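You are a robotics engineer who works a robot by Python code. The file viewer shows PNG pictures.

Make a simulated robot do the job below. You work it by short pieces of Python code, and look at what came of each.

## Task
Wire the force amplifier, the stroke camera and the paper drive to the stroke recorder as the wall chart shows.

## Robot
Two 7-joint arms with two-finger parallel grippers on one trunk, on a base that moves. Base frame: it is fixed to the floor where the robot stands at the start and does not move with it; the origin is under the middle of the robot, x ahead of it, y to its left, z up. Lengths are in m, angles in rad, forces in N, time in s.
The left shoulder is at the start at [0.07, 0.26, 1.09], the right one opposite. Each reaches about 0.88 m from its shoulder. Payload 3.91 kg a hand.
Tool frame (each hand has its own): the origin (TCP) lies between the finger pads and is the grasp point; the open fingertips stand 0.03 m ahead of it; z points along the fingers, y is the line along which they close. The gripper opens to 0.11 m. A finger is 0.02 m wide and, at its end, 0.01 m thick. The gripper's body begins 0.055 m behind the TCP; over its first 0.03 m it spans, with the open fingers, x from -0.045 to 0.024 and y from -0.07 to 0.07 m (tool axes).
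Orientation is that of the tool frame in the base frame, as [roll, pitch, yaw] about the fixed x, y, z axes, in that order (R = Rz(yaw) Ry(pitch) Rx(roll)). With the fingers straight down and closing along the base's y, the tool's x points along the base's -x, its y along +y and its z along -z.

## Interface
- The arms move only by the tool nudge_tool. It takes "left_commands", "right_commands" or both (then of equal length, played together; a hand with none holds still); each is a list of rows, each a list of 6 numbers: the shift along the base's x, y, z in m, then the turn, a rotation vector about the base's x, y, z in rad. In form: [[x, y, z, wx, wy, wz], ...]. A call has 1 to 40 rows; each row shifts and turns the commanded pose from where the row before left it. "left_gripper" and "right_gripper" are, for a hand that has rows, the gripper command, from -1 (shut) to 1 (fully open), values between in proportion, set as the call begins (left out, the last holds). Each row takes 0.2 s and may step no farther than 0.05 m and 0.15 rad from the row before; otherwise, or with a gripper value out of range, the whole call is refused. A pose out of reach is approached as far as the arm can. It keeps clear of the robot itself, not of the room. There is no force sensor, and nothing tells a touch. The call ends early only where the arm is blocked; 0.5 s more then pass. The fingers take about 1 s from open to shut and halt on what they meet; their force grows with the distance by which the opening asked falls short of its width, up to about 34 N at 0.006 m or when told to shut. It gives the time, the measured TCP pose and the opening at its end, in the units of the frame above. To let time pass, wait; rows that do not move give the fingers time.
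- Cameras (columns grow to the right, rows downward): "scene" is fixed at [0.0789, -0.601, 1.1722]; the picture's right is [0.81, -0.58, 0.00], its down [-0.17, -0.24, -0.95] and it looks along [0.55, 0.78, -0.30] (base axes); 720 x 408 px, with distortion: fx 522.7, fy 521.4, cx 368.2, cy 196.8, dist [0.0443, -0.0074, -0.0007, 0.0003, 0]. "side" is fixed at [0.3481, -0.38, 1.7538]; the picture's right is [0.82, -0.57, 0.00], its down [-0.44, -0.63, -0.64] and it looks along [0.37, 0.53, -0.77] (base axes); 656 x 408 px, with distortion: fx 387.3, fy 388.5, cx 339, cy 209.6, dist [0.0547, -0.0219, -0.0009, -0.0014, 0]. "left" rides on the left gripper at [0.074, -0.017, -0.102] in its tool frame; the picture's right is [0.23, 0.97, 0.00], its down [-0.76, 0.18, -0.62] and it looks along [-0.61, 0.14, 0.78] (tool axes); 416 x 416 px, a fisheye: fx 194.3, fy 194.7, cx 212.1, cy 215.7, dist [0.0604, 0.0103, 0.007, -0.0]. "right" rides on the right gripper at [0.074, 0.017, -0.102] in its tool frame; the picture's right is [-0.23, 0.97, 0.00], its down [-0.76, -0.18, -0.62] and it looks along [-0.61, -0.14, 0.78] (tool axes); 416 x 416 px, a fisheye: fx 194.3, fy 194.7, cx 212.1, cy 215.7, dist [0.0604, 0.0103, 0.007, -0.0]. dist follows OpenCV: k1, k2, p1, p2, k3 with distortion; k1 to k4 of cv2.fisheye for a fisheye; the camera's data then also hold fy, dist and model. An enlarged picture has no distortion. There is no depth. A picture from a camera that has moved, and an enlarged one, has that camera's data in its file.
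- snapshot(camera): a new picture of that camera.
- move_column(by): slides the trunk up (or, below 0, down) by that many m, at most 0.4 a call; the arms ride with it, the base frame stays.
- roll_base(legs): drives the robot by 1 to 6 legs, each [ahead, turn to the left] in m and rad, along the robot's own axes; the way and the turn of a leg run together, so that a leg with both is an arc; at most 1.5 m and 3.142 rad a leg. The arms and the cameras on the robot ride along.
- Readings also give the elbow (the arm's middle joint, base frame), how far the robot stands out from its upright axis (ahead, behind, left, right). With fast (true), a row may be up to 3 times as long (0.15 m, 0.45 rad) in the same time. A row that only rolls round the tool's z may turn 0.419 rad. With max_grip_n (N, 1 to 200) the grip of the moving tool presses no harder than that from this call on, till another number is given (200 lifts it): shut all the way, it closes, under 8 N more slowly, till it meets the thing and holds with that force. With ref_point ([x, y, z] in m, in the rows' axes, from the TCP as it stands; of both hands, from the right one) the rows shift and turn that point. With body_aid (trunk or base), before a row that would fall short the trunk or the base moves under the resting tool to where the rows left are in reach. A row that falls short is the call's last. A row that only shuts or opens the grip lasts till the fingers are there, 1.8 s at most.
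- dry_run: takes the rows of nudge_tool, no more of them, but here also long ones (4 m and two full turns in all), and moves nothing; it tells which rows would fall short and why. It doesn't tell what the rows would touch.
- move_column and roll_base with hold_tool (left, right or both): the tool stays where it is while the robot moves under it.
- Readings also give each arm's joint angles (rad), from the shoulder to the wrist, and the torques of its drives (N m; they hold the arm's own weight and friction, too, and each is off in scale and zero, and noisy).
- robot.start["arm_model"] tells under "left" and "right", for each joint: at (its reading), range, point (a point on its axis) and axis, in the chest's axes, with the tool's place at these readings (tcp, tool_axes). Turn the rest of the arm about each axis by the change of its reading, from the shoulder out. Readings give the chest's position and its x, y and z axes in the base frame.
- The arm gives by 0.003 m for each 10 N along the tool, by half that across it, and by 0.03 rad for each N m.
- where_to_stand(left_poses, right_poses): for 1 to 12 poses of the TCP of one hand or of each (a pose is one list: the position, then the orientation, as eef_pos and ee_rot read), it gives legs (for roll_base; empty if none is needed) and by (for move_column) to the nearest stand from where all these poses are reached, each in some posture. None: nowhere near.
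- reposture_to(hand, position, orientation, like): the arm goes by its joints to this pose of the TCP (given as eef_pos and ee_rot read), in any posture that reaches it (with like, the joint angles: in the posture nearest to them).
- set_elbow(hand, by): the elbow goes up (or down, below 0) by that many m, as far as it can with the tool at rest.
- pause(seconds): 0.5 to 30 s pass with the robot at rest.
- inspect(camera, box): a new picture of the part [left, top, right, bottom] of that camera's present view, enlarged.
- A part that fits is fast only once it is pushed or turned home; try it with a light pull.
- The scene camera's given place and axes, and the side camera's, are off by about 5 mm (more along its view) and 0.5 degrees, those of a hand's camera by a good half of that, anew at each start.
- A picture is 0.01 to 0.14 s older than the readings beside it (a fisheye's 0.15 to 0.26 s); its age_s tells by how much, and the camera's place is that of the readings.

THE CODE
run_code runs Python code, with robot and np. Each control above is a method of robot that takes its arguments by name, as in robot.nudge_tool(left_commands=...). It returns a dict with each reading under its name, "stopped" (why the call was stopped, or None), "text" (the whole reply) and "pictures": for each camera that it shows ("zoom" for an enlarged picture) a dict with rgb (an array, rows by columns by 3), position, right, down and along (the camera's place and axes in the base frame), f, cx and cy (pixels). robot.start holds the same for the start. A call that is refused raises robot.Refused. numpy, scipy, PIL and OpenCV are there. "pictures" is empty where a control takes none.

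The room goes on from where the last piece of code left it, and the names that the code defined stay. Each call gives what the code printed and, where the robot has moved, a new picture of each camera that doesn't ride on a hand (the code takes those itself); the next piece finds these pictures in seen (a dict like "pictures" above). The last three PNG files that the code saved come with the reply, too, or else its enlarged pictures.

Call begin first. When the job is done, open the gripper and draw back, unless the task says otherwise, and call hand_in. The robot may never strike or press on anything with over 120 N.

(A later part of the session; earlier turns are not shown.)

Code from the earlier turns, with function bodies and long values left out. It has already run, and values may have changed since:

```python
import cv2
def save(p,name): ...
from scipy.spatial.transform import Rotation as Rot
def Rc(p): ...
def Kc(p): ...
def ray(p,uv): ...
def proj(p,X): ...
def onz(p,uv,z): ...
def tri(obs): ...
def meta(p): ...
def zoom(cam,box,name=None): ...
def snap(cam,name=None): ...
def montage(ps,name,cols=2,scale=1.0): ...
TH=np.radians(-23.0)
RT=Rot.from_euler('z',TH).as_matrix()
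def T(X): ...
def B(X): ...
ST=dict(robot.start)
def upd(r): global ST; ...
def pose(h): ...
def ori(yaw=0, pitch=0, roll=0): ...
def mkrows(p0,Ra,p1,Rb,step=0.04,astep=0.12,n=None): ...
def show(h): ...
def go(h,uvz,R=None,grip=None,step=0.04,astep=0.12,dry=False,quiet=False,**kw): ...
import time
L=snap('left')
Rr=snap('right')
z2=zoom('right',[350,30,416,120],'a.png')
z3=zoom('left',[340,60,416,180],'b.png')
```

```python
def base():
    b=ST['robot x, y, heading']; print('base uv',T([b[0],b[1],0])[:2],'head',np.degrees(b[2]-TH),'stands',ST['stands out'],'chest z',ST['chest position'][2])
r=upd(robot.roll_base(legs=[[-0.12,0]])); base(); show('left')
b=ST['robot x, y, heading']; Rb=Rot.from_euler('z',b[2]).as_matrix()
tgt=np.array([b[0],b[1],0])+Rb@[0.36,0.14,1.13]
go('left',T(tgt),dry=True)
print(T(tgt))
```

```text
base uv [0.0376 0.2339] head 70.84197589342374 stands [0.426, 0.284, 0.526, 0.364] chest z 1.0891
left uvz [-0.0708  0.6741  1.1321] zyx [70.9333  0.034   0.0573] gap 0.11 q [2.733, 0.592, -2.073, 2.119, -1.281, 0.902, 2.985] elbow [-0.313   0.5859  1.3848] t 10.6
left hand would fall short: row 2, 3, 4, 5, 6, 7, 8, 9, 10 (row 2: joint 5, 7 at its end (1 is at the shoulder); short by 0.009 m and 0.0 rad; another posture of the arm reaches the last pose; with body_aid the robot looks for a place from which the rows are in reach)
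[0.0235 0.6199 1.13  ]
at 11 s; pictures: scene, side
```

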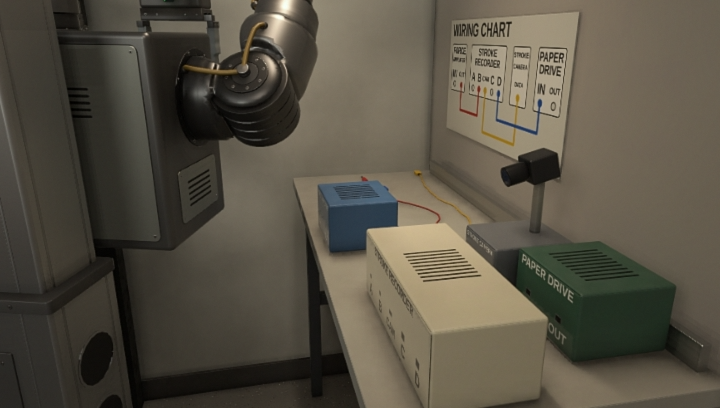

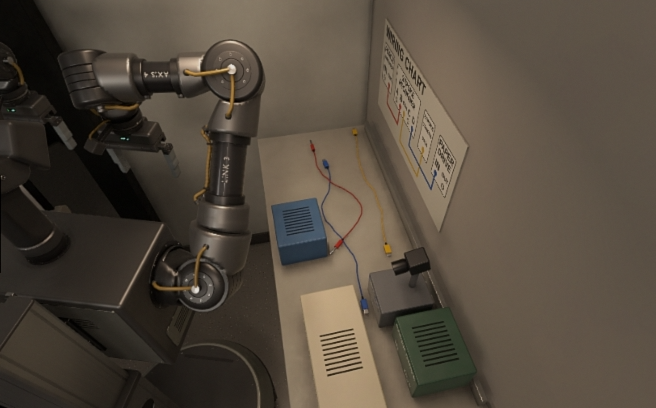

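```python
from scipy.optimize import least_squares
AM=robot.start['arm_model']
def chest(st=None):
    st=st or ST
    return np.array(st['chest position']),np.array(st['chest axes']).T
def fkc(h,q):
    m=AM[h]; R=np.eye(3); t=np.zeros(3); pts=[]
    for i in range(7):
        a=np.array(m['axis'][i]);a=a/np.linalg.norm(a); p=np.array(m['point'][i])
        pts.append(R@p+t)
        Ri=Rot.from_rotvec(a*(q[i]-m['at'][i])).as_matrix()
        t=R@(p-Ri@p)+t; R=R@Ri
    return R@np.array(m['tcp'])+t, R@np.array(m['tool_axes']).T, np.array(pts)
def fk(h,q,ch=None):
    c,Rch=ch or chest()
    p,R,pts=fkc(h,q); return c+Rch@p,Rch@R,pts@Rch.T+c
for h in ['left','right']:
    p,R,pts=fk(h,ST[h+'_joint angles']); print(p-pose(h)[0],Rot.from_matrix(R@pose(h)[1].T).as_rotvec(),pts[3]-ST[h+'_elbow'])
def ik(h,p,R,q0,ch=None,w=0.01,margin=0.03):
    rg=np.array(AM[h]['range']); lo=rg[:,0]+margin; hi=rg[:,1]-margin
    q0=np.clip(q0,lo+1e-6,hi-1e-6)
    def f(q):
        pp,RR,_=fk(h,q,ch)
        return np.r_[(pp-p)*10,Rot.from_matrix(RR@R.T).as_rotvec()*2,w*(q-q0)]
    s=least_squares(f,q0,bounds=(lo,hi),max_nfev=60)
    return s.x,np.linalg.norm(s.fun[:3])/10,np.linalg.norm(s.fun[3:6])/2
def chest_at(u,v,head,z=1.09):
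    return B([u,v,z]),RT@Rot.from_euler('z',head,degrees=True).as_matrix()
rng=np.random.default_rng(0)
def sols(h,uvz,R,ch=None,n=25):
    rg=np.array(AM[h]['range']); out=[]
    for k in range(n):
        q,e,ea=ik(h,B(uvz),R,rng.uniform(rg[:,0],rg[:,1]),ch,w=0.001)
        if e<1e-3 and ea<0.01: out.append(q)
    return out
t0=time.time()
ch=chest_at(0.08,0.3,0)
for q in sols('left',[0.43,0.47,0.83],ori(),ch): print(q.round(2),T(fk('left',q,ch)[2][3]).round(2))
print(time.time()-t0)
```

```text
[-0.0001 -0.0021 -0.0009] [-0.0004 -0.0007 -0.0019] [-0.0012 -0.0045  0.001 ]
[ 0.0001 -0.0014 -0.0001] [-0.0006  0.0022 -0.0003] [-0.001  -0.0021  0.0022]
[ 1.69  0.43 -1.7   2.47 -1.44  0.   -2.68] [0.5  0.69 1.13]
[ 1.69  0.43 -1.7   2.47 -1.44  0.   -2.68] [0.5  0.69 1.13]
[ 1.71  0.43 -1.74  2.47 -1.4  -0.   -2.68] [0.5  0.69 1.14]
1.7120404243469238
at 11 s; pictures: none, as the robot has not moved
```

```python
def rodr(a,t):
    K=np.array([[0,-a[2],a[1]],[a[2],0,-a[0]],[-a[1],a[0],0]]); return np.eye(3)+np.sin(t)*K+(1-np.cos(t))*K@K
AX={h:np.array(AM[h]['axis'])/np.linalg.norm(AM[h]['axis'],axis=1,keepdims=True) for h in AM}
PT={h:np.array(AM[h]['point']) for h in AM}; AT={h:np.array(AM[h]['at']) for h in AM}; RG={h:np.array(AM[h]['range']) for h in AM}
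def fkj(h,q,ch=None):
    c,R=ch or chest(); t=c.copy(); pts=[];axs=[]
    for i in range(7):
        a=AX[h][i];p=PT[h][i]; pts.append(R@p+t); axs.append(R@a)
        Ri=rodr(a,q[i]-AT[h][i]); t=R@(p-Ri@p)+t; R=R@Ri
    P=R@np.array(AM[h]['tcp'])+t; pts=np.array(pts);axs=np.array(axs)
    J=np.r_[np.cross(axs,P-pts).T,axs.T]
    return P,R@np.array(AM[h]['tool_axes']).T,pts,J
def ik2(h,p,R,q0,ch=None,it=80,ctr=0.15):
    lo,hi=RG[h].T; mid=(lo+hi)/2; half=(hi-lo)/2; q=np.array(q0,float)
    for k in range(it):
        P,RR,pts,J=fkj(h,q,ch)
        e=np.r_[p-P,0.2*Rot.from_matrix(R@RR.T).as_rotvec()]; J=J*np.r_[1,1,1,.2,.2,.2][:,None]
        Jp=J.T@np.linalg.inv(J@J.T+1e-5*np.eye(6))
        g=-((q-mid)/half)**7/half*ctr*(k<it-8)*4
        dq=Jp@e+(np.eye(7)-Jp@J)@g
        m=np.abs(dq).max(); dq*=min(1,0.3/max(m,1e-9))
        q=np.clip(q+dq,lo,hi)
    return q,np.linalg.norm(e),np.minimum(q-lo,hi-q).min()
def sols(h,uvz,R,ch=None,n=14):
    out=[]
    for k in range(n):
        q,e,m=ik2(h,B(uvz),R,rng.uniform(*RG[h].T),ch)
        if e<1e-3 and not any(np.abs(q-o[0]).max()<0.35 for o in out): out.append((q,m))
    return sorted(out,key=lambda o:-o[1])
t0=time.time()
for z in [1.0,1.1,1.25,1.4]:
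    ch=chest_at(0.08,0.3,0,z)
    for h,uvz,R in [('left',[0.43,0.47,0.83],ori()),('right',[0.44,0.1,0.83],ori()),('right',[0.64,0.2,0.82],ori()),('left',[0.64,0.24,0.82],ori())]:
        print(z,h,uvz)
        for q,m in sols(h,uvz,R,ch,10)[:3]: print('    ',q.round(2),round(m,2),T(fkj(h,q,ch)[2][3]).round(2))
print(time.time()-t0)
```

```text
1.0 left [0.43, 0.47, 0.83]
1.0 right [0.44, 0.1, 0.83]
1.0 right [0.64, 0.2, 0.82]
     [ 1.99  0.16 -2.02  1.52 -1.21  0.43  2.92] 0.08 [0.5  0.01 1.14]
1.0 left [0.64, 0.24, 0.82]
     [ 1.94 -0.27 -2.    1.06 -1.27  0.56  2.91] 0.09 [0.49 0.43 1.12]
     [ 2.13 -0.33 -2.39  1.24 -0.7   0.79 -3.  ] 0.0 [0.46 0.42 1.17]
1.1 left [0.43, 0.47, 0.83]
1.1 right [0.44, 0.1, 0.83]
     [ 1.91  0.46 -2.08  2.44 -1.11 -0.06 -2.83] 0.07 [ 0.49 -0.1   1.2 ]
1.1 right [0.64, 0.2, 0.82]
     [ 1.76  0.16 -1.98  1.48 -1.21  0.22  2.89] 0.11 [0.52 0.01 1.16]
1.1 left [0.64, 0.24, 0.82]
     [ 1.7  -0.27 -1.95  1.   -1.28  0.33  2.86] 0.14 [0.51 0.43 1.14]
1.25 left [0.43, 0.47, 0.83]
1.25 right [0.44, 0.1, 0.83]
1.25 right [0.64, 0.2, 0.82]
     [ 1.39  0.13 -1.88  1.21 -1.2  -0.05  2.66] 0.27 [0.52 0.02 1.17]
     [ 0.5  -0.13 -0.34  1.39  0.15 -1.91  0.22] 0.1 [0.36 0.1  0.94]
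1.25 left [0.64, 0.24, 0.82]
     [ 1.32 -0.37 -1.89  0.55 -1.25  0.07  2.53] 0.04 [0.48 0.4  1.16]
     [ 0.64 -0.37 -0.48  1.01  0.09 -1.74  0.51] 0.03 [0.38 0.41 0.99]
1.4 left [0.43, 0.47, 0.83]
     [-0.12 -0.02 -0.16  1.79 -0.39 -1.67  0.55] 0.33 [0.13 0.55 1.02]
     [-0.09  0.09 -0.46  1.78  0.41 -1.67  0.06] 0.33 [0.14 0.58 1.02]
     [-0.03  0.13 -0.61  1.76  0.79 -1.69 -0.18] 0.32 [0.16 0.59 1.02]
1.4 right [0.44, 0.1, 0.83]
     [-0.11 -0.04 -0.05  1.78 -0.42 -1.67  0.46] 0.33 [0.14 0.06 1.02]
     [ 0.87  0.53 -1.68  1.71 -1.14 -0.65  2.64] 0.32 [ 0.41 -0.12  1.18]
1.4 right [0.64, 0.2, 0.82]
     [ 0.75 -0.02 -0.65  0.61 -0.96 -1.06  1.41] 0.39 [0.43 0.06 1.14]
     [ 0.95 -0.03 -1.3   0.48 -1.09 -0.5   1.87] 0.37 [0.46 0.08 1.19]
     [ 0.5  -0.16 -0.27  0.9   0.05 -1.42  0.27] 0.24 [0.35 0.11 1.09]
1.4 left [0.64, 0.24, 0.82]
7.764996528625488
at 11 s; pictures: none, as the robot has not moved
```

```python
r=upd(robot.roll_base(legs=[[-0.09,0],[0,float(np.radians(-70.8))]])); base(); show('left');show('right')
if not r['stopped']:
    r=upd(robot.move_column(by=0.28)); base(); show('left');show('right')
```

```text
base uv [0.0074 0.1527] head -0.14749492328525932 stands [0.428, 0.284, 0.525, 0.364] chest z 1.0895
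left uvz [0.3905 0.3986 1.1311] zyx [ 0.3343 -0.034  -0.1719] gap 0.11 q [2.733, 0.592, -2.072, 2.117, -1.283, 0.902, 2.985] elbow [0.2264 0.5984 1.385 ] t 15.2
right uvz [0.3256 0.1068 1.14  ] zyx [ 0.2196 -0.034   0.0573] gap 0.1101 q [2.395, 0.168, -1.339, 2.025, -1.461, 0.88, -2.704] elbow [ 0.3315 -0.1444  1.3736] t 15.2
base uv [0.0074 0.1527] head -0.14749492328525932 stands [0.428, 0.284, 0.526, 0.363] chest z 1.369
left uvz [0.3907 0.4012 1.4106] zyx [ 0.3343 -0.034  -0.1719] gap 0.11 q [2.731, 0.592, -2.072, 2.119, -1.281, 0.901, 2.985] elbow [0.2227 0.5984 1.664 ] t 19.2
right uvz [0.3258 0.1077 1.4181] zyx [ 0.3342 -0.034   0.0573] gap 0.1101 q [2.393, 0.168, -1.34, 2.028, -1.457, 0.878, -2.7] elbow [ 0.3345 -0.143   1.6518] t 19.2
at 19 s; pictures: scene, side
```

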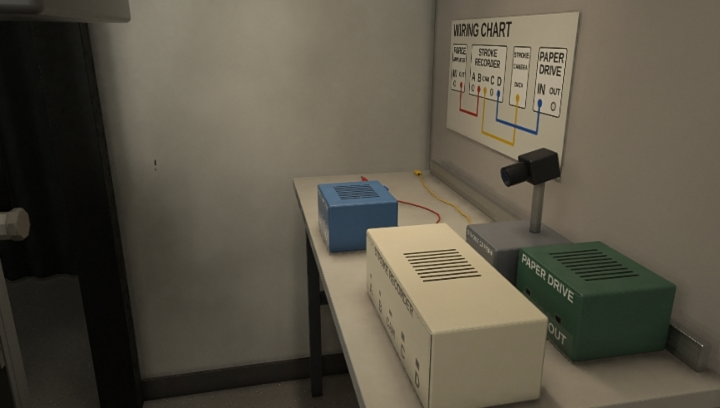

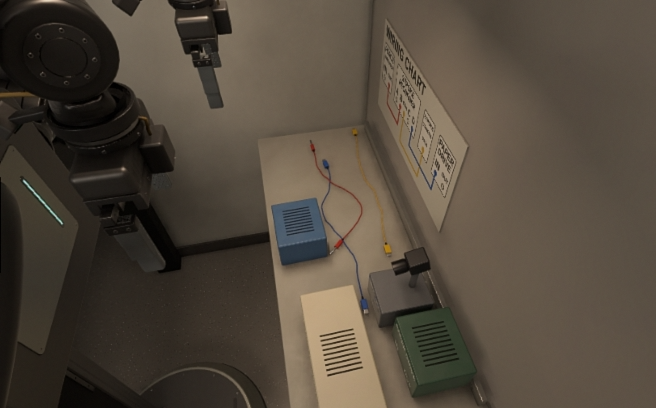

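```python
def eul(R): return [float(x) for x in Rot.from_matrix(R).as_euler('xyz')]
QT={}
for h,uvz in [('left',[0.45,0.43,1.12]),('right',[0.45,-0.11,1.12])]:
    q,e,m=ik2(h,B(uvz),ori(0,35),[0.2,0.1,-0.2,2.0,0,-1.5,0.2]); print(h,q,e,m); QT[h]=q
    q0=np.array(ST[h+'_joint angles'])
    for s in np.linspace(0,1,7):
        P,R,pts,_=fkj(h,q0+(q-q0)*s); print('   ',T(P).round(2),T(pts[3]).round(2))
```

```text
left [ 0.373   0.6318 -0.6488  2.5133  0.745  -2.0071  0.1398] 0.01316955383011532 0.0
    [0.39 0.4  1.41] [0.23 0.6  1.66]
    [0.45 0.27 1.34] [0.32 0.6  1.59]
    [0.46 0.15 1.34] [0.39 0.6  1.49]
    [0.48 0.12 1.4 ] [0.41 0.6  1.37]
    [0.54 0.21 1.39] [0.38 0.61 1.25]
    [0.56 0.34 1.28] [0.32 0.61 1.15]
    [0.46 0.43 1.12] [0.22 0.62 1.08]
right [ 0.3892  0.5894 -0.6712  2.5133  0.6447 -2.0071  0.2408] 0.015853696490218002 0.0
    [0.33 0.11 1.42] [ 0.34 -0.14  1.65]
    [0.35 0.2  1.39] [ 0.41 -0.17  1.55]
    [0.37 0.26 1.43] [ 0.45 -0.2   1.44]
    [0.45 0.23 1.47] [ 0.44 -0.23  1.32]
    [0.54 0.12 1.43] [ 0.4  -0.25  1.21]
    [ 0.56 -0.02  1.29] [ 0.32 -0.28  1.13]
    [ 0.46 -0.11  1.12] [ 0.23 -0.3   1.08]
at 19 s; pictures: none, as the robot has not moved
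```

```python
go('left',[0.45,0.56,1.38])
for h,uvz in [('right',[0.50,-0.11,1.04]),('left',[0.50,0.45,1.04])]:
    q,e,m=ik2(h,B(uvz),ori(0,30),[0.2,0.1,-0.2,2.0,0,-1.5,0.2]); print(h,q,e,m)
    try:
        r=upd(robot.reposture_to(hand=h,position=[float(x) for x in B(uvz)],orientation=eul(ori(0,30)),like=[float(x) for x in q])); show(h)
    except robot.Refused as ex: print('refused',ex)
base()
```

```text
left uvz [0.4491 0.5574 1.38  ] zyx [ 0.2197 -0.034  -0.1719] gap 0.11 q [2.717, 0.752, -2.426, 1.838, -1.463, 0.735, 2.344] elbow [0.223  0.6535 1.6267] t 20.8
right [ 0.1838  0.1992 -0.2439  2.2278  0.3476 -1.8661 -0.0346] 1.0038675430545735e-16 0.14107296007311998
refused it found no way there; nothing moved
left [ 0.171   0.177  -0.1092  2.2152  0.4491 -1.8708 -0.2684] 5.2521029582549635e-16 0.1363545495395051
refused it found no way there; nothing moved
base uv [0.0074 0.1527] head -0.14749492328525932 stands [0.493, 0.284, 0.587, 0.365] chest z 1.3692
at 21 s; pictures: scene, side
```

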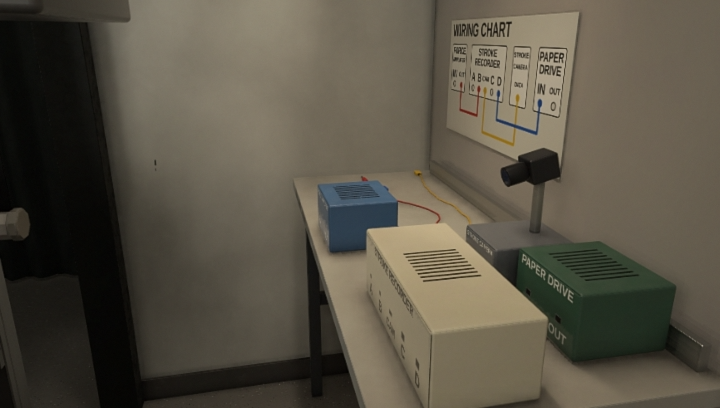

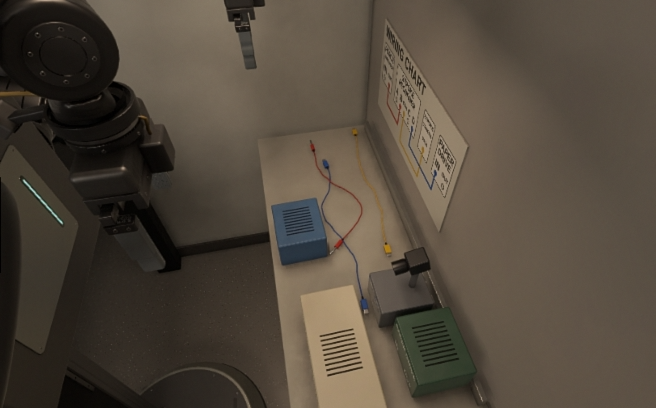

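```python
def qpath(h,q1,n):
    q0=np.array(ST[h+'_joint angles']); P0=fkj(h,q0)[0]; P1=fkj(h,q1)[0]; out=[]
    lo,hi=RG[h].T
    for s in np.linspace(0,1,n+1)[1:-1]:
        qs=q0+(q1-q0)*s; Ps=P0+(P1-P0)*s
        sol=least_squares(lambda q: np.r_[(fkj(h,q)[0]-Ps)*8,q-qs],np.clip(qs,lo+.11,hi-.11),bounds=(lo+.1,hi-.1))
        out.append(sol.x)
    return out+[np.array(q1)]
def goq(h,q):
    P,R,pts,_=fkj(h,q)
    r=upd(robot.reposture_to(hand=h,position=[float(x) for x in P],orientation=eul(R),like=[float(x) for x in q])); show(h); return r
for h,uvz in [('right',[0.50,-0.11,1.04]),('left',[0.50,0.45,1.04])]:
    q,e,m=ik2(h,B(uvz),ori(0,30),[0.2,0.1,-0.2,2.0,0,-1.5,0.2])
    path=qpath(h,q,5)
    for qq in path:
        P,R,pts,_=fkj(h,qq); print('  plan',qq.round(2),T(P).round(2),T(pts[3]).round(2))
    try:
        for qq in path:
            if goq(h,qq)['stopped']: break
    except robot.Refused as ex: print('refused',ex)
base()
```

```text
plan [ 2.    0.45 -1.21  2.28 -1.3   0.51 -2.17] [0.36 0.08 1.34] [ 0.4  -0.25  1.53]
  plan [ 1.44  0.8  -1.05  2.41 -1.05  0.05 -1.64] [0.42 0.06 1.26] [ 0.36 -0.36  1.35]
  plan [ 0.7   0.89 -0.84  2.41 -0.58 -0.63 -1.1 ] [0.49 0.02 1.18] [ 0.26 -0.39  1.19]
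  plan [ 0.21  0.41 -0.48  2.41 -0.02 -1.54 -0.57] [ 0.5  -0.05  1.11] [ 0.18 -0.25  1.03]
  plan [ 0.18  0.2  -0.24  2.23  0.35 -1.87 -0.03] [ 0.5  -0.11  1.04] [ 0.18 -0.18  1.01]
right uvz [0.3647 0.0849 1.3402] zyx [-27.9205  19.0035 -11.1577] gap 0.1101 q [2.033, 0.466, -1.271, 2.29, -1.243, 0.511, -2.164] elbow [ 0.3906 -0.254   1.5365] t 22.2
right uvz [0.4182 0.0604 1.2641] zyx [-86.5543  15.0193 -48.7677] gap 0.1101 q [1.431, 0.787, -1.037, 2.417, -1.073, 0.045, -1.623] elbow [ 0.368  -0.3599  1.3446] t 24.1
right uvz [0.4875 0.0196 1.1789] zyx [-146.8391  -34.0361  -65.5834] gap 0.1101 q [0.78, 0.927, -0.974, 2.409, -0.473, -0.63, -1.117] elbow [ 0.2695 -0.4002  1.2087] t 26.0
right uvz [ 0.5037 -0.0524  1.1087] zyx [ 58.1405 -48.5747  29.2306] gap 0.1101 q [0.599, 0.75, -1.121, 2.412, 0.349, -1.531, -0.314] elbow [ 0.2597 -0.3467  1.1336] t 27.8
refused it found no way there; nothing moved
  plan [ 2.44  0.89 -2.14  2.06 -1.37  0.35  1.82] [0.48 0.52 1.3 ] [0.26 0.69 1.56]
  plan [ 1.78  1.27 -1.56  2.27 -1.06 -0.16  1.3 ] [0.51 0.49 1.23] [0.22 0.76 1.4 ]
  plan [ 0.97  1.25 -1.19  2.41 -0.48 -0.97  0.78] [0.52 0.47 1.16] [0.21 0.76 1.3 ]
  plan [ 0.28  0.65 -0.51  2.34  0.08 -1.64  0.26] [0.52 0.46 1.1 ] [0.19 0.63 1.08]
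  plan [ 0.17  0.18 -0.11  2.22  0.45 -1.87 -0.26] [0.5  0.45 1.04] [0.17 0.47 1.01]
left uvz [0.484  0.5198 1.2986] zyx [-47.5334   8.3321   7.2967] gap 0.11 q [2.447, 0.881, -2.152, 2.056, -1.356, 0.354, 1.817] elbow [0.2583 0.6855 1.5579] t 29.0
left uvz [0.5101 0.494  1.227 ] zyx [-64.15    26.7997  32.2874] gap 0.11 q [1.812, 1.276, -1.592, 2.272, -1.056, -0.159, 1.304] elbow [0.2148 0.7643 1.3974] t 31.0
left uvz [0.5231 0.4722 1.1601] zyx [-47.5143  49.3761  43.4209] gap 0.11 q [0.967, 1.253, -1.21, 2.402, -0.447, -0.965, 0.754] elbow [0.2078 0.7595 1.2947] t 33.4
left uvz [0.5207 0.4584 1.1007] zyx [-7.5456 26.559  46.2139] gap 0.11 q [0.429, 0.796, -0.808, 2.337, 0.319, -1.639, 0.293] elbow [0.2161 0.6643 1.1252] t 35.0
refused it found no way there; nothing moved
base uv [0.0074 0.1527] head -0.14749492328525932 stands [0.554, 0.284, 0.595, 0.575] chest z 1.3695
at 35 s; pictures: scene, side
```

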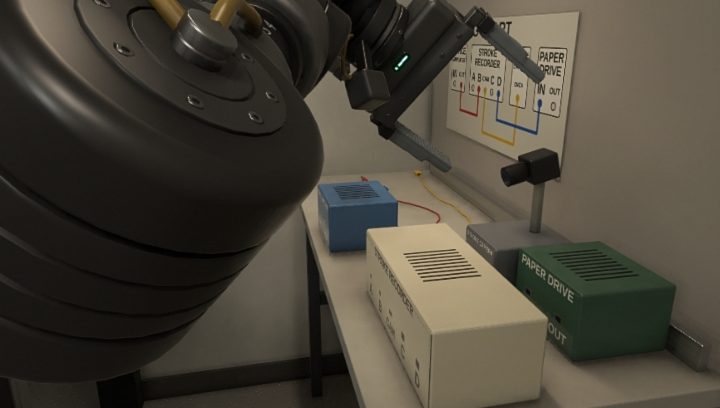

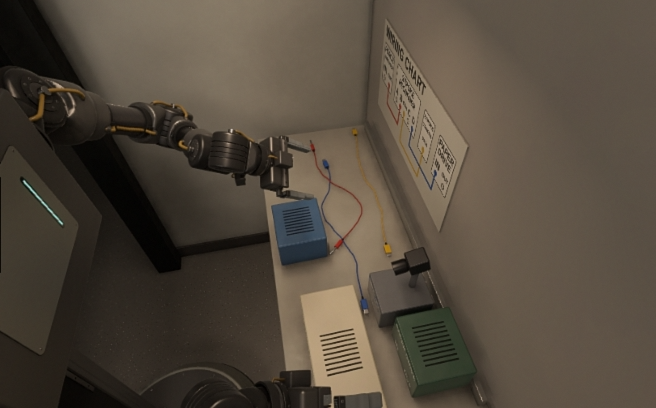

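```python
for uvz,R in [([0.5,0.45,1.04],ori(0,30)),([0.5,0.45,1.04],ori(0,45)),([0.5,0.45,0.95],ori(0,30)),([0.5,0.45,0.92],ori(0,0)),([0.42,0.45,0.83],ori(0,0)),([0.6,0.45,0.95],ori(0,0))]:
    print(uvz); go('left',uvz,R,dry=True)
    print(ik2('left',B(uvz),R,ST['left_joint angles']))
```

```text
[0.5, 0.45, 1.04]
left hand would fall short: row 7, 8, 9, 10 (row 7: the arm would meet the robot's body; short by 0.006 m and 0.052 rad; another posture of the arm reaches the last pose; with body_aid the robot looks for a place from which the rows are in reach)
(array([ 0.1904,  0.2793, -0.2386,  2.2163,  0.6293, -1.8761, -0.2877]), np.float64(2.7425091906089373e-16), np.float64(0.13105515796512002))
[0.5, 0.45, 1.04]
every row is in reach
(array([ 0.0701,  0.1288, -0.1753,  2.2813,  0.8732, -1.5482, -0.6584]), np.float64(5.317643169908813e-16), np.float64(0.23192218157946787))
[0.5, 0.45, 0.95]
every row is in reach
(array([ 0.0733,  0.0515, -0.0981,  2.0286,  0.7987, -1.5773, -0.6901]), np.float64(8.2451195846667775e-16), np.float64(0.4298642230531733))
[0.5, 0.45, 0.92]
left hand would fall short: row 4, 5, 6, 7, 8, 9, 10 (row 4: the arm would meet the robot's body; short by 0.018 m and 0.087 rad; another posture of the arm reaches the last pose; with body_aid the robot looks for a place from which the rows are in reach)
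(array([ 0.2573,  0.0856, -0.0216,  1.7311,  0.2151, -1.9961, -0.1997]), np.float64(4.711240842749436e-16), np.float64(0.011022158795990888))
[0.42, 0.45, 0.83]
every row is in reach
(array([ 0.0202,  0.1049, -0.1127,  1.7407,  0.5425, -1.778 , -0.4242]), np.float64(1.834625657122409e-16), np.float64(0.22913807306570244))
[0.6, 0.45, 0.95]
left hand would fall short: row 3, 4, 5, 6, 7, 8, 9, 10 (row 3: the arm would meet the robot's body; short by 0.007 m and 0.035 rad; another posture of the arm reaches the last pose; with body_aid the robot looks for a place from which the rows are in reach)
(array([ 0.5422,  0.0799, -0.058 ,  1.3816,  0.2801, -1.9339, -0.2564]), np.float64(1.4982930802080818e-16), np.float64(0.07322950885987423))
at 35 s; pictures: scene, side
```

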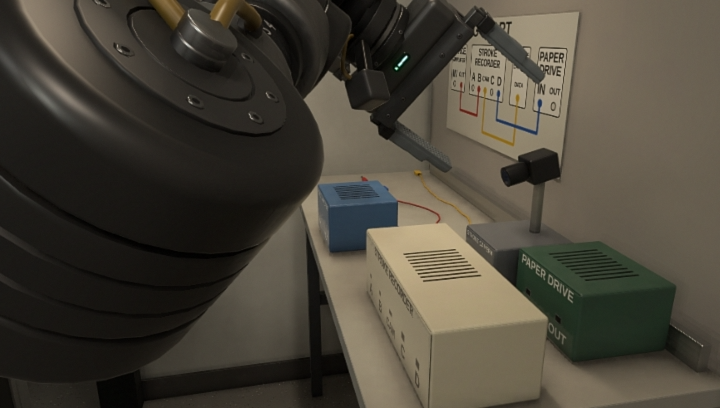

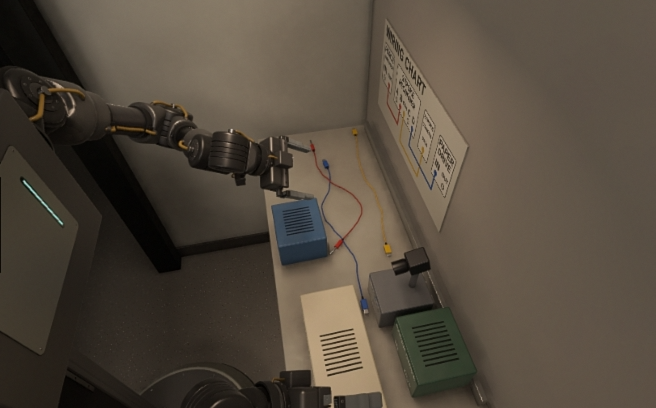

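```python
print(ST['trunk travel left (down, up)'])
r=upd(robot.move_column(by=0.055))
go('left',[0.48,0.43,1.04],ori(0,45),dry=True)
go('right',[0.48,-0.08,1.04],ori(0,45),dry=True)
go('left',[0.48,0.43,1.04],ori(0,45))
go('right',[0.48,-0.08,1.04],ori(0,45))
base()
L=snap('left');Rr=snap('right')
montage([L,Rr],'a.png',scale=2)
```

```text
[-0.88, 0.06]
left hand would fall short: row 9 (row 9: the arm would meet the robot's body; short by 0.008 m and 0.035 rad; another posture of the arm reaches the last pose; with body_aid the robot looks for a place from which the rows are in reach)
every row is in reach
left uvz [0.4869 0.4357 1.0591] zyx [-1.4171  4.4955 45.4424] gap 0.11 q [-0.021, -0.154, 0.0, 2.25, 0.756, -1.368, -0.932] elbow [0.1045 0.3525 1.0488] t 39.2
right uvz [ 0.4792 -0.0797  1.0418] zyx [-0.1744  0.0647 44.8053] gap 0.1101 q [0.408, 0.787, -1.08, 2.231, 0.07, -1.381, 1.168] elbow [ 0.2081 -0.3605  1.1684] t 41.9
base uv [0.0074 0.1527] head -0.14749492328525932 stands [0.506, 0.284, 0.356, 0.587] chest z 1.4257
at 42 s; pictures: scene, side, a.png
```

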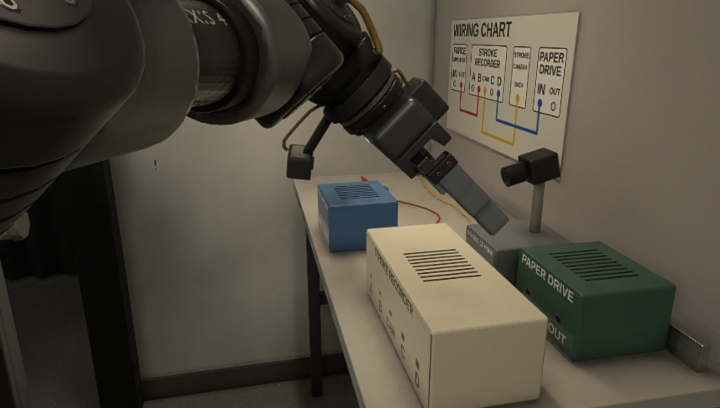

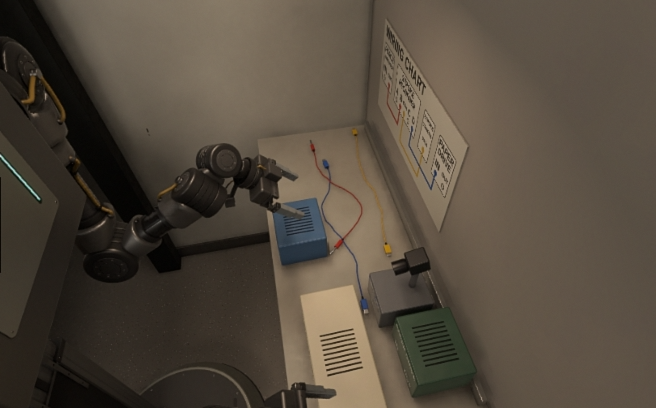

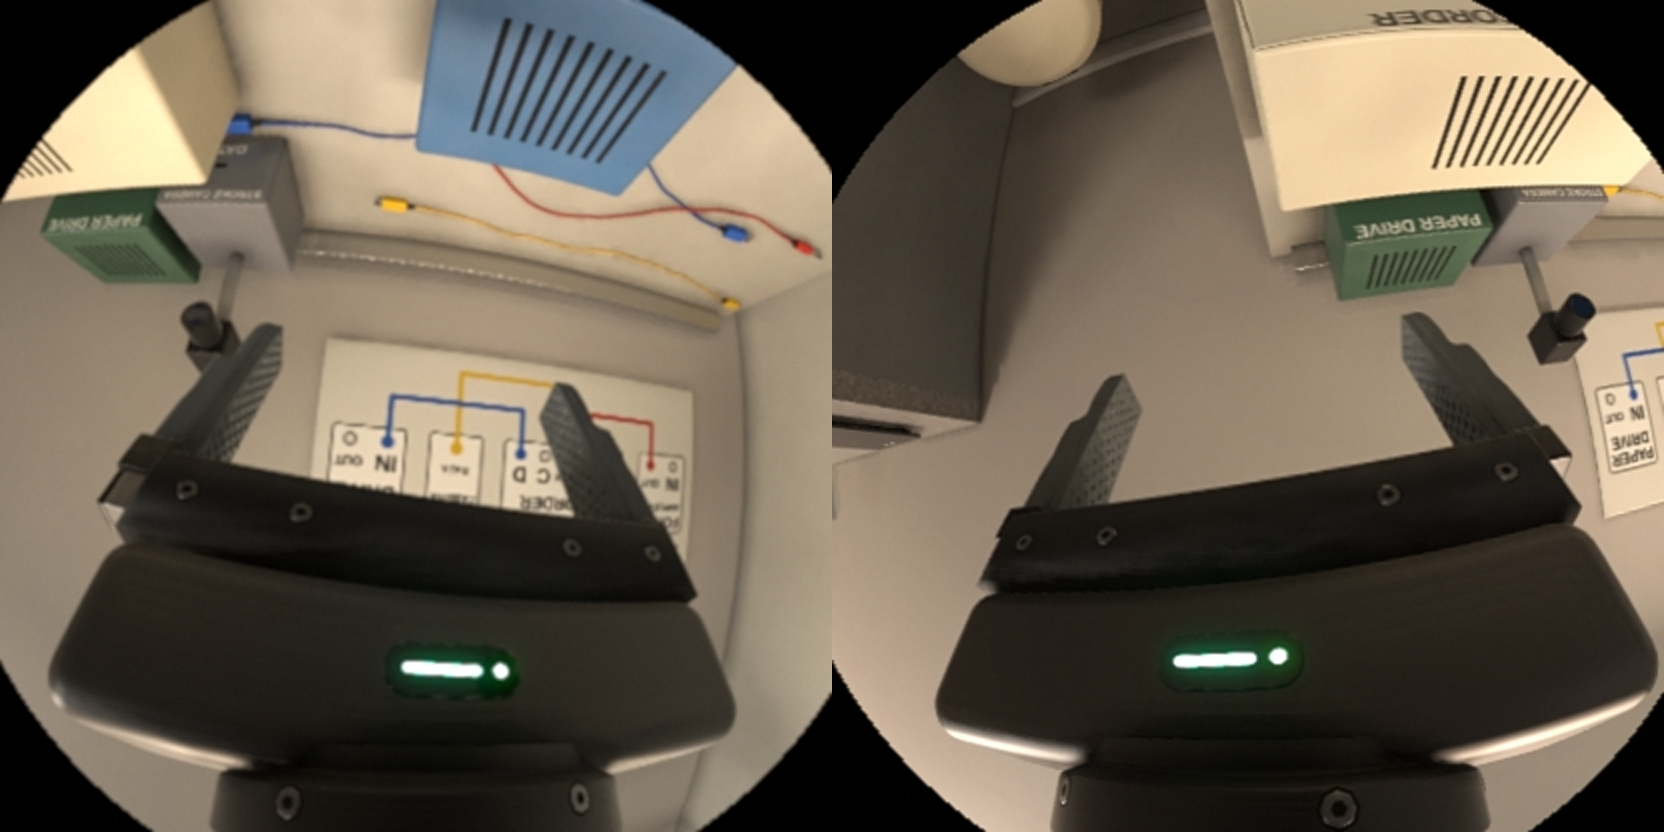

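```python
def go(h,uvz,R=None,grip=None,step=0.04,astep=0.12,dry=False,quiet=False,check=True,**kw):
    p0,Ra=pose(h); R=Ra if R is None else R
    rows=[[float(x) for x in r] for r in mkrows(p0,Ra,B(uvz),R,step,astep)]
    if dry or check: 
        t=robot.dry_run(**{h+'_commands':rows if len(rows)<=40 else [[float(x) for x in r] for r in mkrows(p0,Ra,B(uvz),R,n=40)]})['text']
        if dry: print(h,uvz,t); return 'every row' in t
        if 'every row' not in t: raise RuntimeError(t)
    for i in range(0,len(rows),40):
        a={h+'_commands':rows[i:i+40]}; a.update(kw)
        if grip is not None: a[h+'_gripper']=grip
        r=upd(robot.nudge_tool(**a))
        if r.get('stopped'): print(r['text']); break
    err=np.linalg.norm(pose(h)[0]-B(uvz))
    if not quiet: show(h)
    if err>0.004: print('OFF BY',T(pose(h)[0])-np.array(uvz))
    if r.get('stopped'): raise RuntimeError('stopped')
    return r
go('left',[0.38,0.41,0.96],ori(0,20),dry=True)
go('right',[0.38,-0.08,0.96],ori(0,20),dry=True)
```

```text
left [0.38, 0.41, 0.96] every row is in reach
right [0.38, -0.08, 0.96] every row is in reach
at 42 s; pictures: scene, side
```

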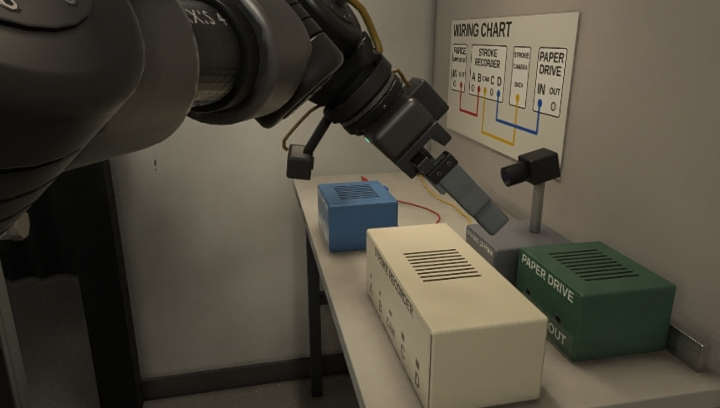

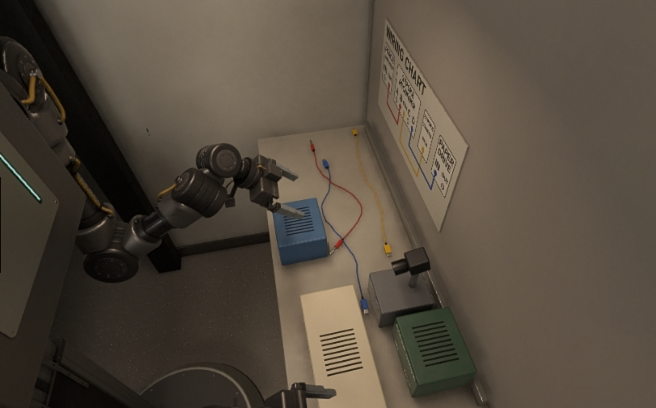

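```python
go('left',[0.38,0.41,0.96],ori(0,20))
go('right',[0.38,-0.08,0.96],ori(0,20))
base()
```

```text
left uvz [0.3809 0.4079 0.9595] zyx [ 0.2152  0.3009 20.1111] gap 0.11 q [-0.145, 0.347, -0.503, 2.196, 0.808, -1.613, -0.206] elbow [0.0576 0.5249 1.0663] t 43.4
right uvz [ 0.3796 -0.0801  0.9606] zyx [ 0.3877  0.3007 20.2257] gap 0.1101 q [-0.22, 0.188, -0.283, 2.206, 0.154, -1.606, 0.183] elbow [ 0.0287 -0.1756  1.0535] t 45.0
base uv [0.0074 0.1527] head -0.14749492328525932 stands [0.392, 0.284, 0.449, 0.387] chest z 1.4256
at 45 s; pictures: scene, side
```

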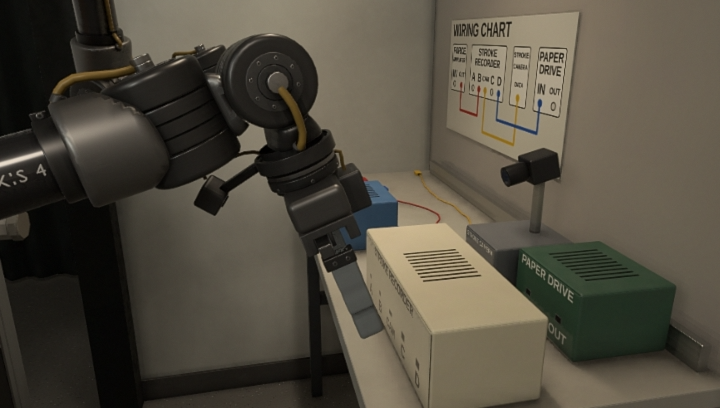

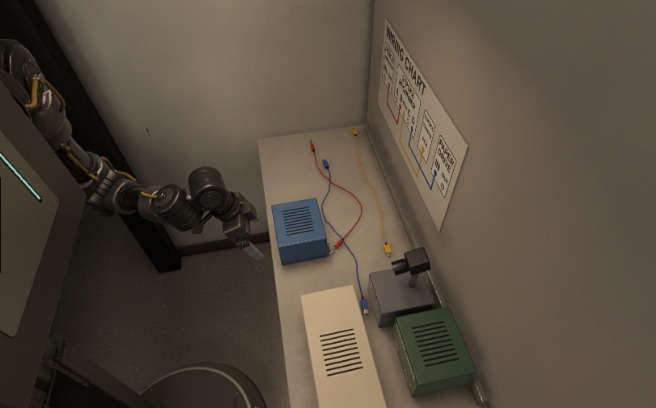

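```python
r=upd(robot.roll_base(legs=[[0,float(np.radians(64))],[0.215,0],[0,float(np.radians(-64))]])); base(); show('left');show('right')
L=snap('left');Rr=snap('right')
montage([L,Rr],'a.png',scale=2)
```

```text
base uv [0.107  0.3462] head 0.36816709233248207 stands [0.392, 0.284, 0.449, 0.386] chest z 1.425
left uvz [0.4729 0.6066 0.9578] zyx [ 0.3103  0.247  20.1683] gap 0.11 q [-0.143, 0.347, -0.503, 2.194, 0.806, -1.613, -0.206] elbow [0.1469 0.7175 1.064 ] t 52.5
right uvz [0.4726 0.1174 0.9582] zyx [ 0.5971  0.2469 20.2256] gap 0.1101 q [-0.22, 0.187, -0.281, 2.204, 0.154, -1.604, 0.18] elbow [0.124  0.0214 1.052 ] t 52.5
at 52 s; pictures: scene, side, a.png
```

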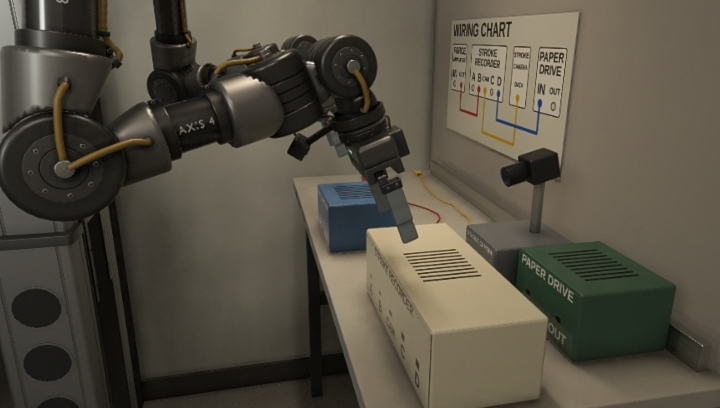

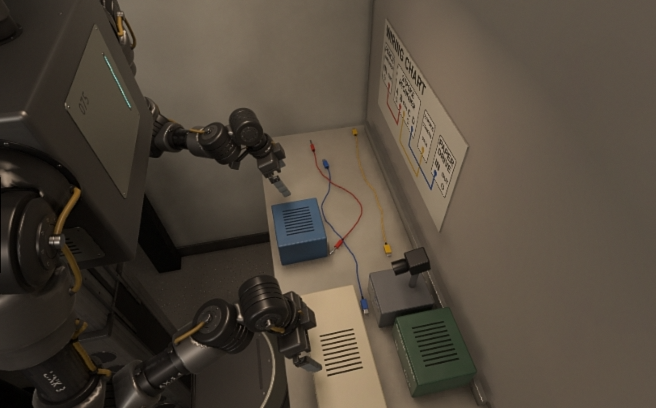

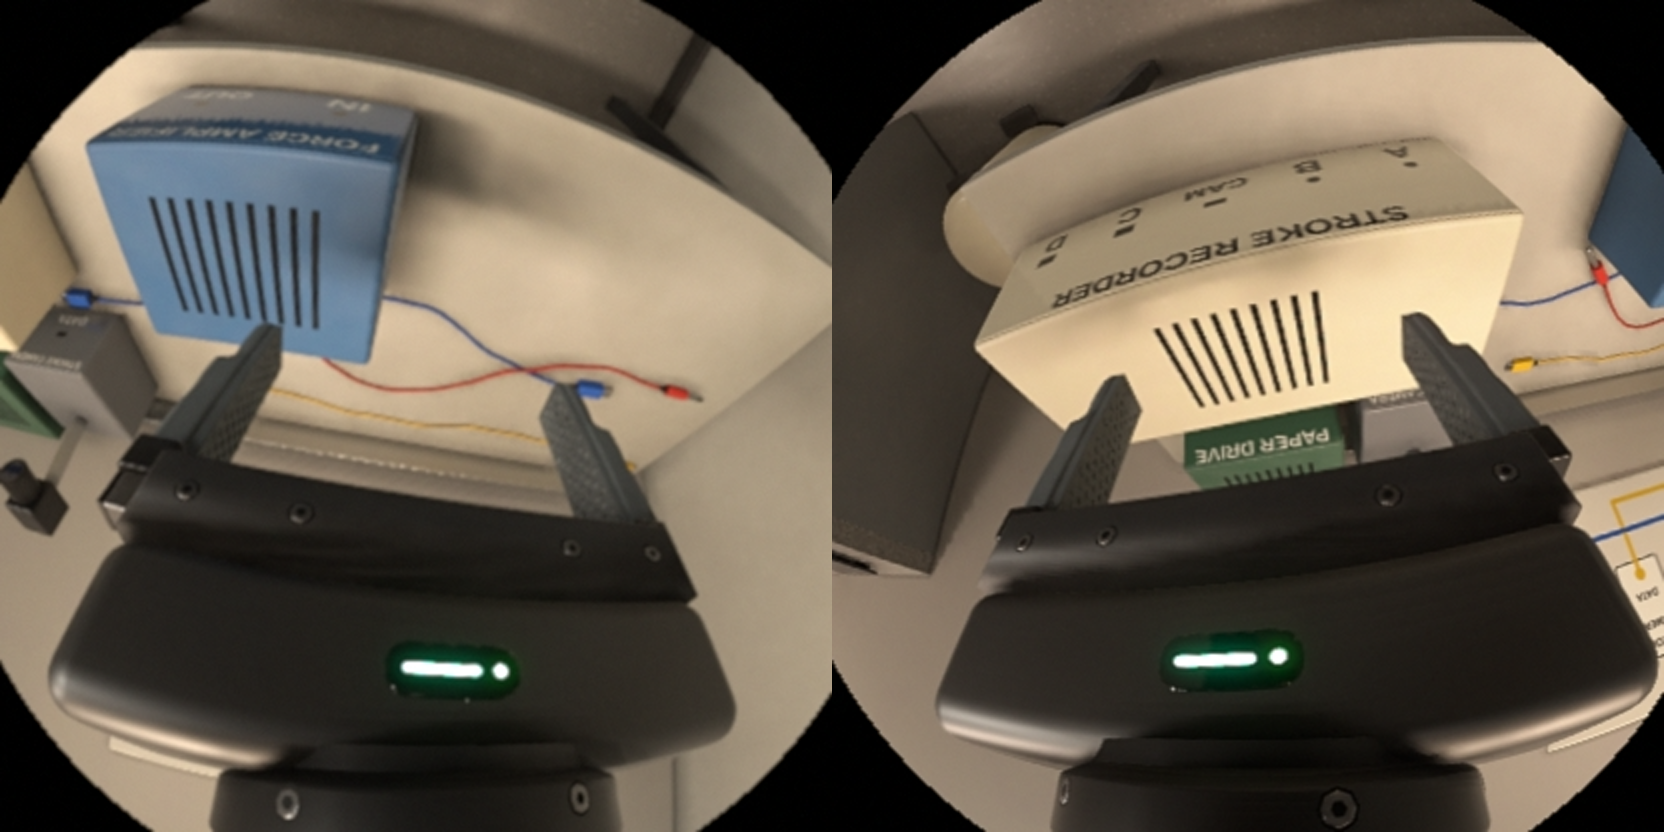

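```python
def ortho(p,org,ex,ey,w,h,res):
    # bench-frame plane; org = centre; ex to the right, ey up
    nx,ny=int(round(w/res)),int(round(h/res))
    a=(np.arange(nx)-(nx-1)/2)*res; b=-(np.arange(ny)-(ny-1)/2)*res
    X=np.array(org)+a[None,:,None]*np.array(ex)+b[:,None,None]*np.array(ey)
    X=X.reshape(-1,3)@RT.T
    if 'dist' in p: uv=proj(p,X)
    else:
        c=(X-p['position'])@Rc(p); uv=c[:,:2]/c[:,2:]*p['f']+[p['cx'],p['cy']]
    uv=uv.reshape(ny,nx,2).astype(np.float32)
    return cv2.remap(np.asarray(p['rgb']).astype(np.uint8),uv[...,0],uv[...,1],cv2.INTER_CUBIC)
FRONT=((0,-1,0),(0,0,1)); TOP=((0,-1,0),(1,0,0))
def look(cam,uvz,half,name=None,ref=None):
    # enlarged picture round a bench point; half = half size in m
    p=ref or snap(cam); X=B(uvz); c=proj(p,X); s=half/np.linalg.norm(X-p['position'])*p['f']
    H,W=p['rgb'].shape[:2]; sx=s*W/H
    box=[max(0,c[0]-sx),max(0,c[1]-s),min(W,c[0]+sx+1),min(H,c[1]+s+1)]
    z=zoom(cam,box,name); z['cam']=cam; z['t']=ST['time_s']
    if cam in('left','right'): z['tool']=pose(cam)
    return z
go('right',[0.41,0.10,0.86],ori(0,25))
go('left',[0.39,0.55,0.96],ori(0,20),dry=True)
go('left',[0.385,0.53,0.86],ori(0,15),dry=True)
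Rr=snap('right','a.png')
zs=[look('right',[0.474,v,0.81],0.03,ref=Rr) for v in [0.22,0.16,0.10,0.04,-0.02]]
montage([np.rot90(z['rgb'],2) for z in zs],'b.png',cols=3)
print([z['f'] for z in zs])
```

```text
right uvz [0.4119 0.1    0.862 ] zyx [-0.1522  0.1868 24.8665] gap 0.1101 q [-0.449, 0.271, -0.332, 2.025, 0.206, -1.107, 0.243] elbow [ 0.0435 -0.0077  1.0824] t 53.7
left [0.39, 0.55, 0.96] every row is in reach
left [0.385, 0.53, 0.86] every row is in reach
[1086.8, 1259.1, 1381.6, 1432.0, 1393.1]
at 54 s; pictures: scene, side, a.png, b.png
```

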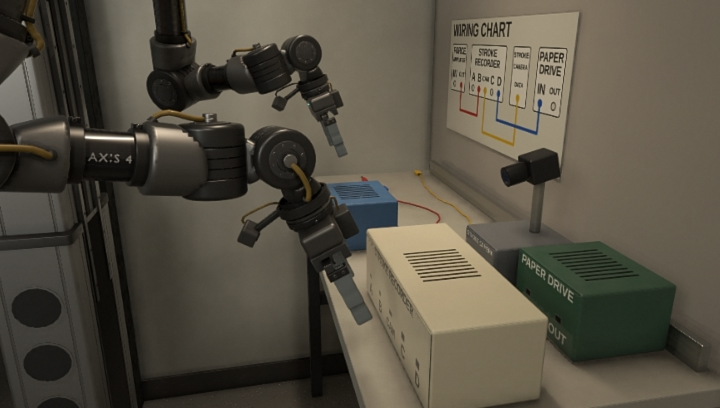

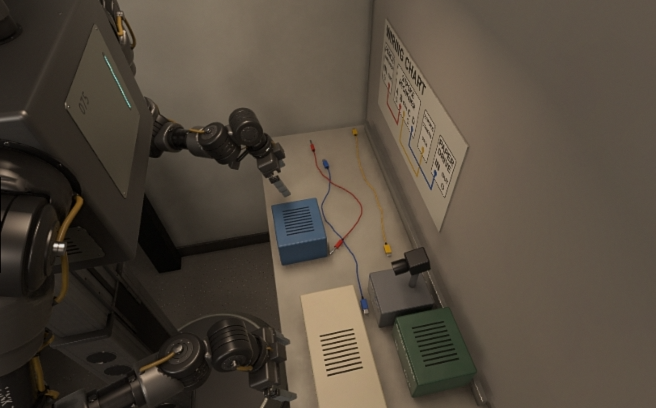

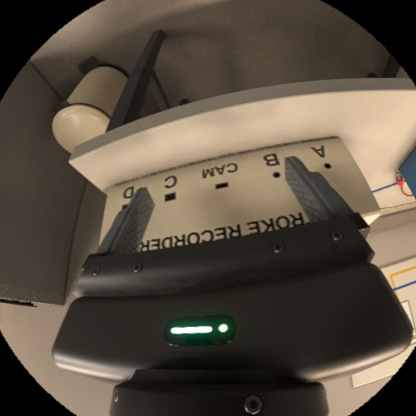

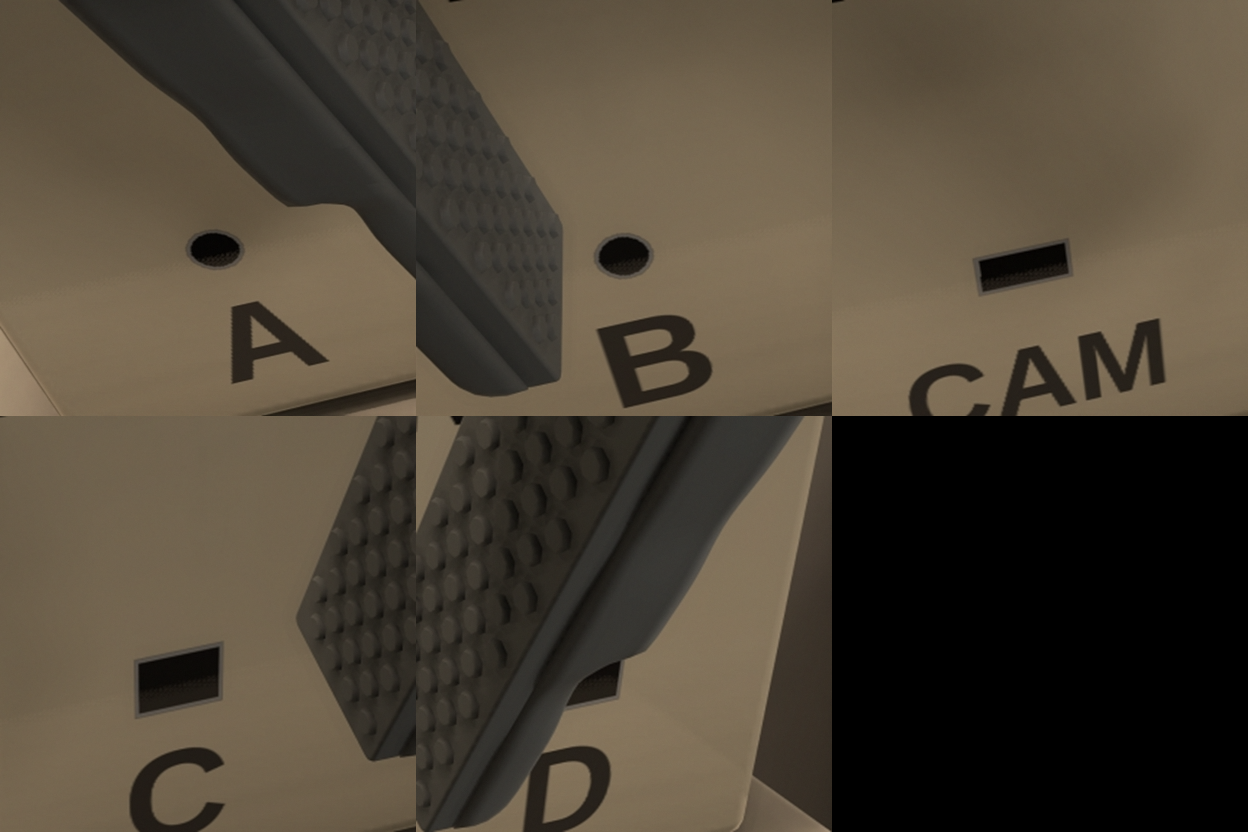

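```python
def grid(im,org,ex,ey,res,step=0.01,lab=2):
    im=im.copy(); ny,nx=im.shape[:2]; org=np.array(org); ex=np.array(ex); ey=np.array(ey)
    ix=int(np.argmax(np.abs(ex))); iy=int(np.argmax(np.abs(ey)))
    for k in range(int(org[ix]/step)-200,int(org[ix]/step)+200):
        x=int(round((k*step-org[ix])/ex[ix]/res+(nx-1)/2))
        if 0<=x<nx:
            im[::3,x]=(0,255,255)
            if k%lab==0: cv2.putText(im,'%g'%round(k*step*1000,1),(x+2,12),0,0.4,(255,255,0),1)
    for k in range(int(org[iy]/step)-200,int(org[iy]/step)+200):
        y=int(round(-(k*step-org[iy])/ey[iy]/res+(ny-1)/2))
        if 0<=y<ny:
            im[y,::3]=(0,255,255)
            if k%lab==0: cv2.putText(im,'%g'%round(k*step*1000,1),(2,y-2),0,0.4,(255,255,0),1)
    return im
def og(p,org,ax,w,h,res,step=0.01,lab=2): return grid(ortho(p,org,*ax,w,h,res),org,*ax,res,step,lab)
go('right',[0.42,0.10,0.96],ori(0,20))
go('left',[0.39,0.52,0.96],ori(0,20))
Rr=snap('right');L=snap('left')
a=og(Rr,[0.474,0.1,0.81],FRONT,0.36,0.14,0.0004); b=og(Rr,[0.545,0.1,0.865],TOP,0.36,0.16,0.0004)
c=og(L,[0.435,0.51,0.81],FRONT,0.22,0.14,0.0004); d=og(L,[0.505,0.51,0.855],TOP,0.22,0.16,0.0004)
montage([a,c,b,d],'a.png')
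```

```text
right uvz [0.4185 0.0998 0.9596] zyx [ 0.1091 -0.3008 20.1684] gap 0.1101 q [-0.344, 0.358, -0.394, 2.321, 0.264, -1.555, 0.265] elbow [ 0.0824 -0.0381  1.0748] t 54.8
left uvz [0.3886 0.5185 0.9597] zyx [ 0.3674  0.2471 20.111 ] gap 0.11 q [0.099, 0.635, -1.147, 2.327, 0.096, -1.653, 1.136] elbow [0.2152 0.8089 1.1097] t 56.6
at 57 s; pictures: scene, side, a.png
```

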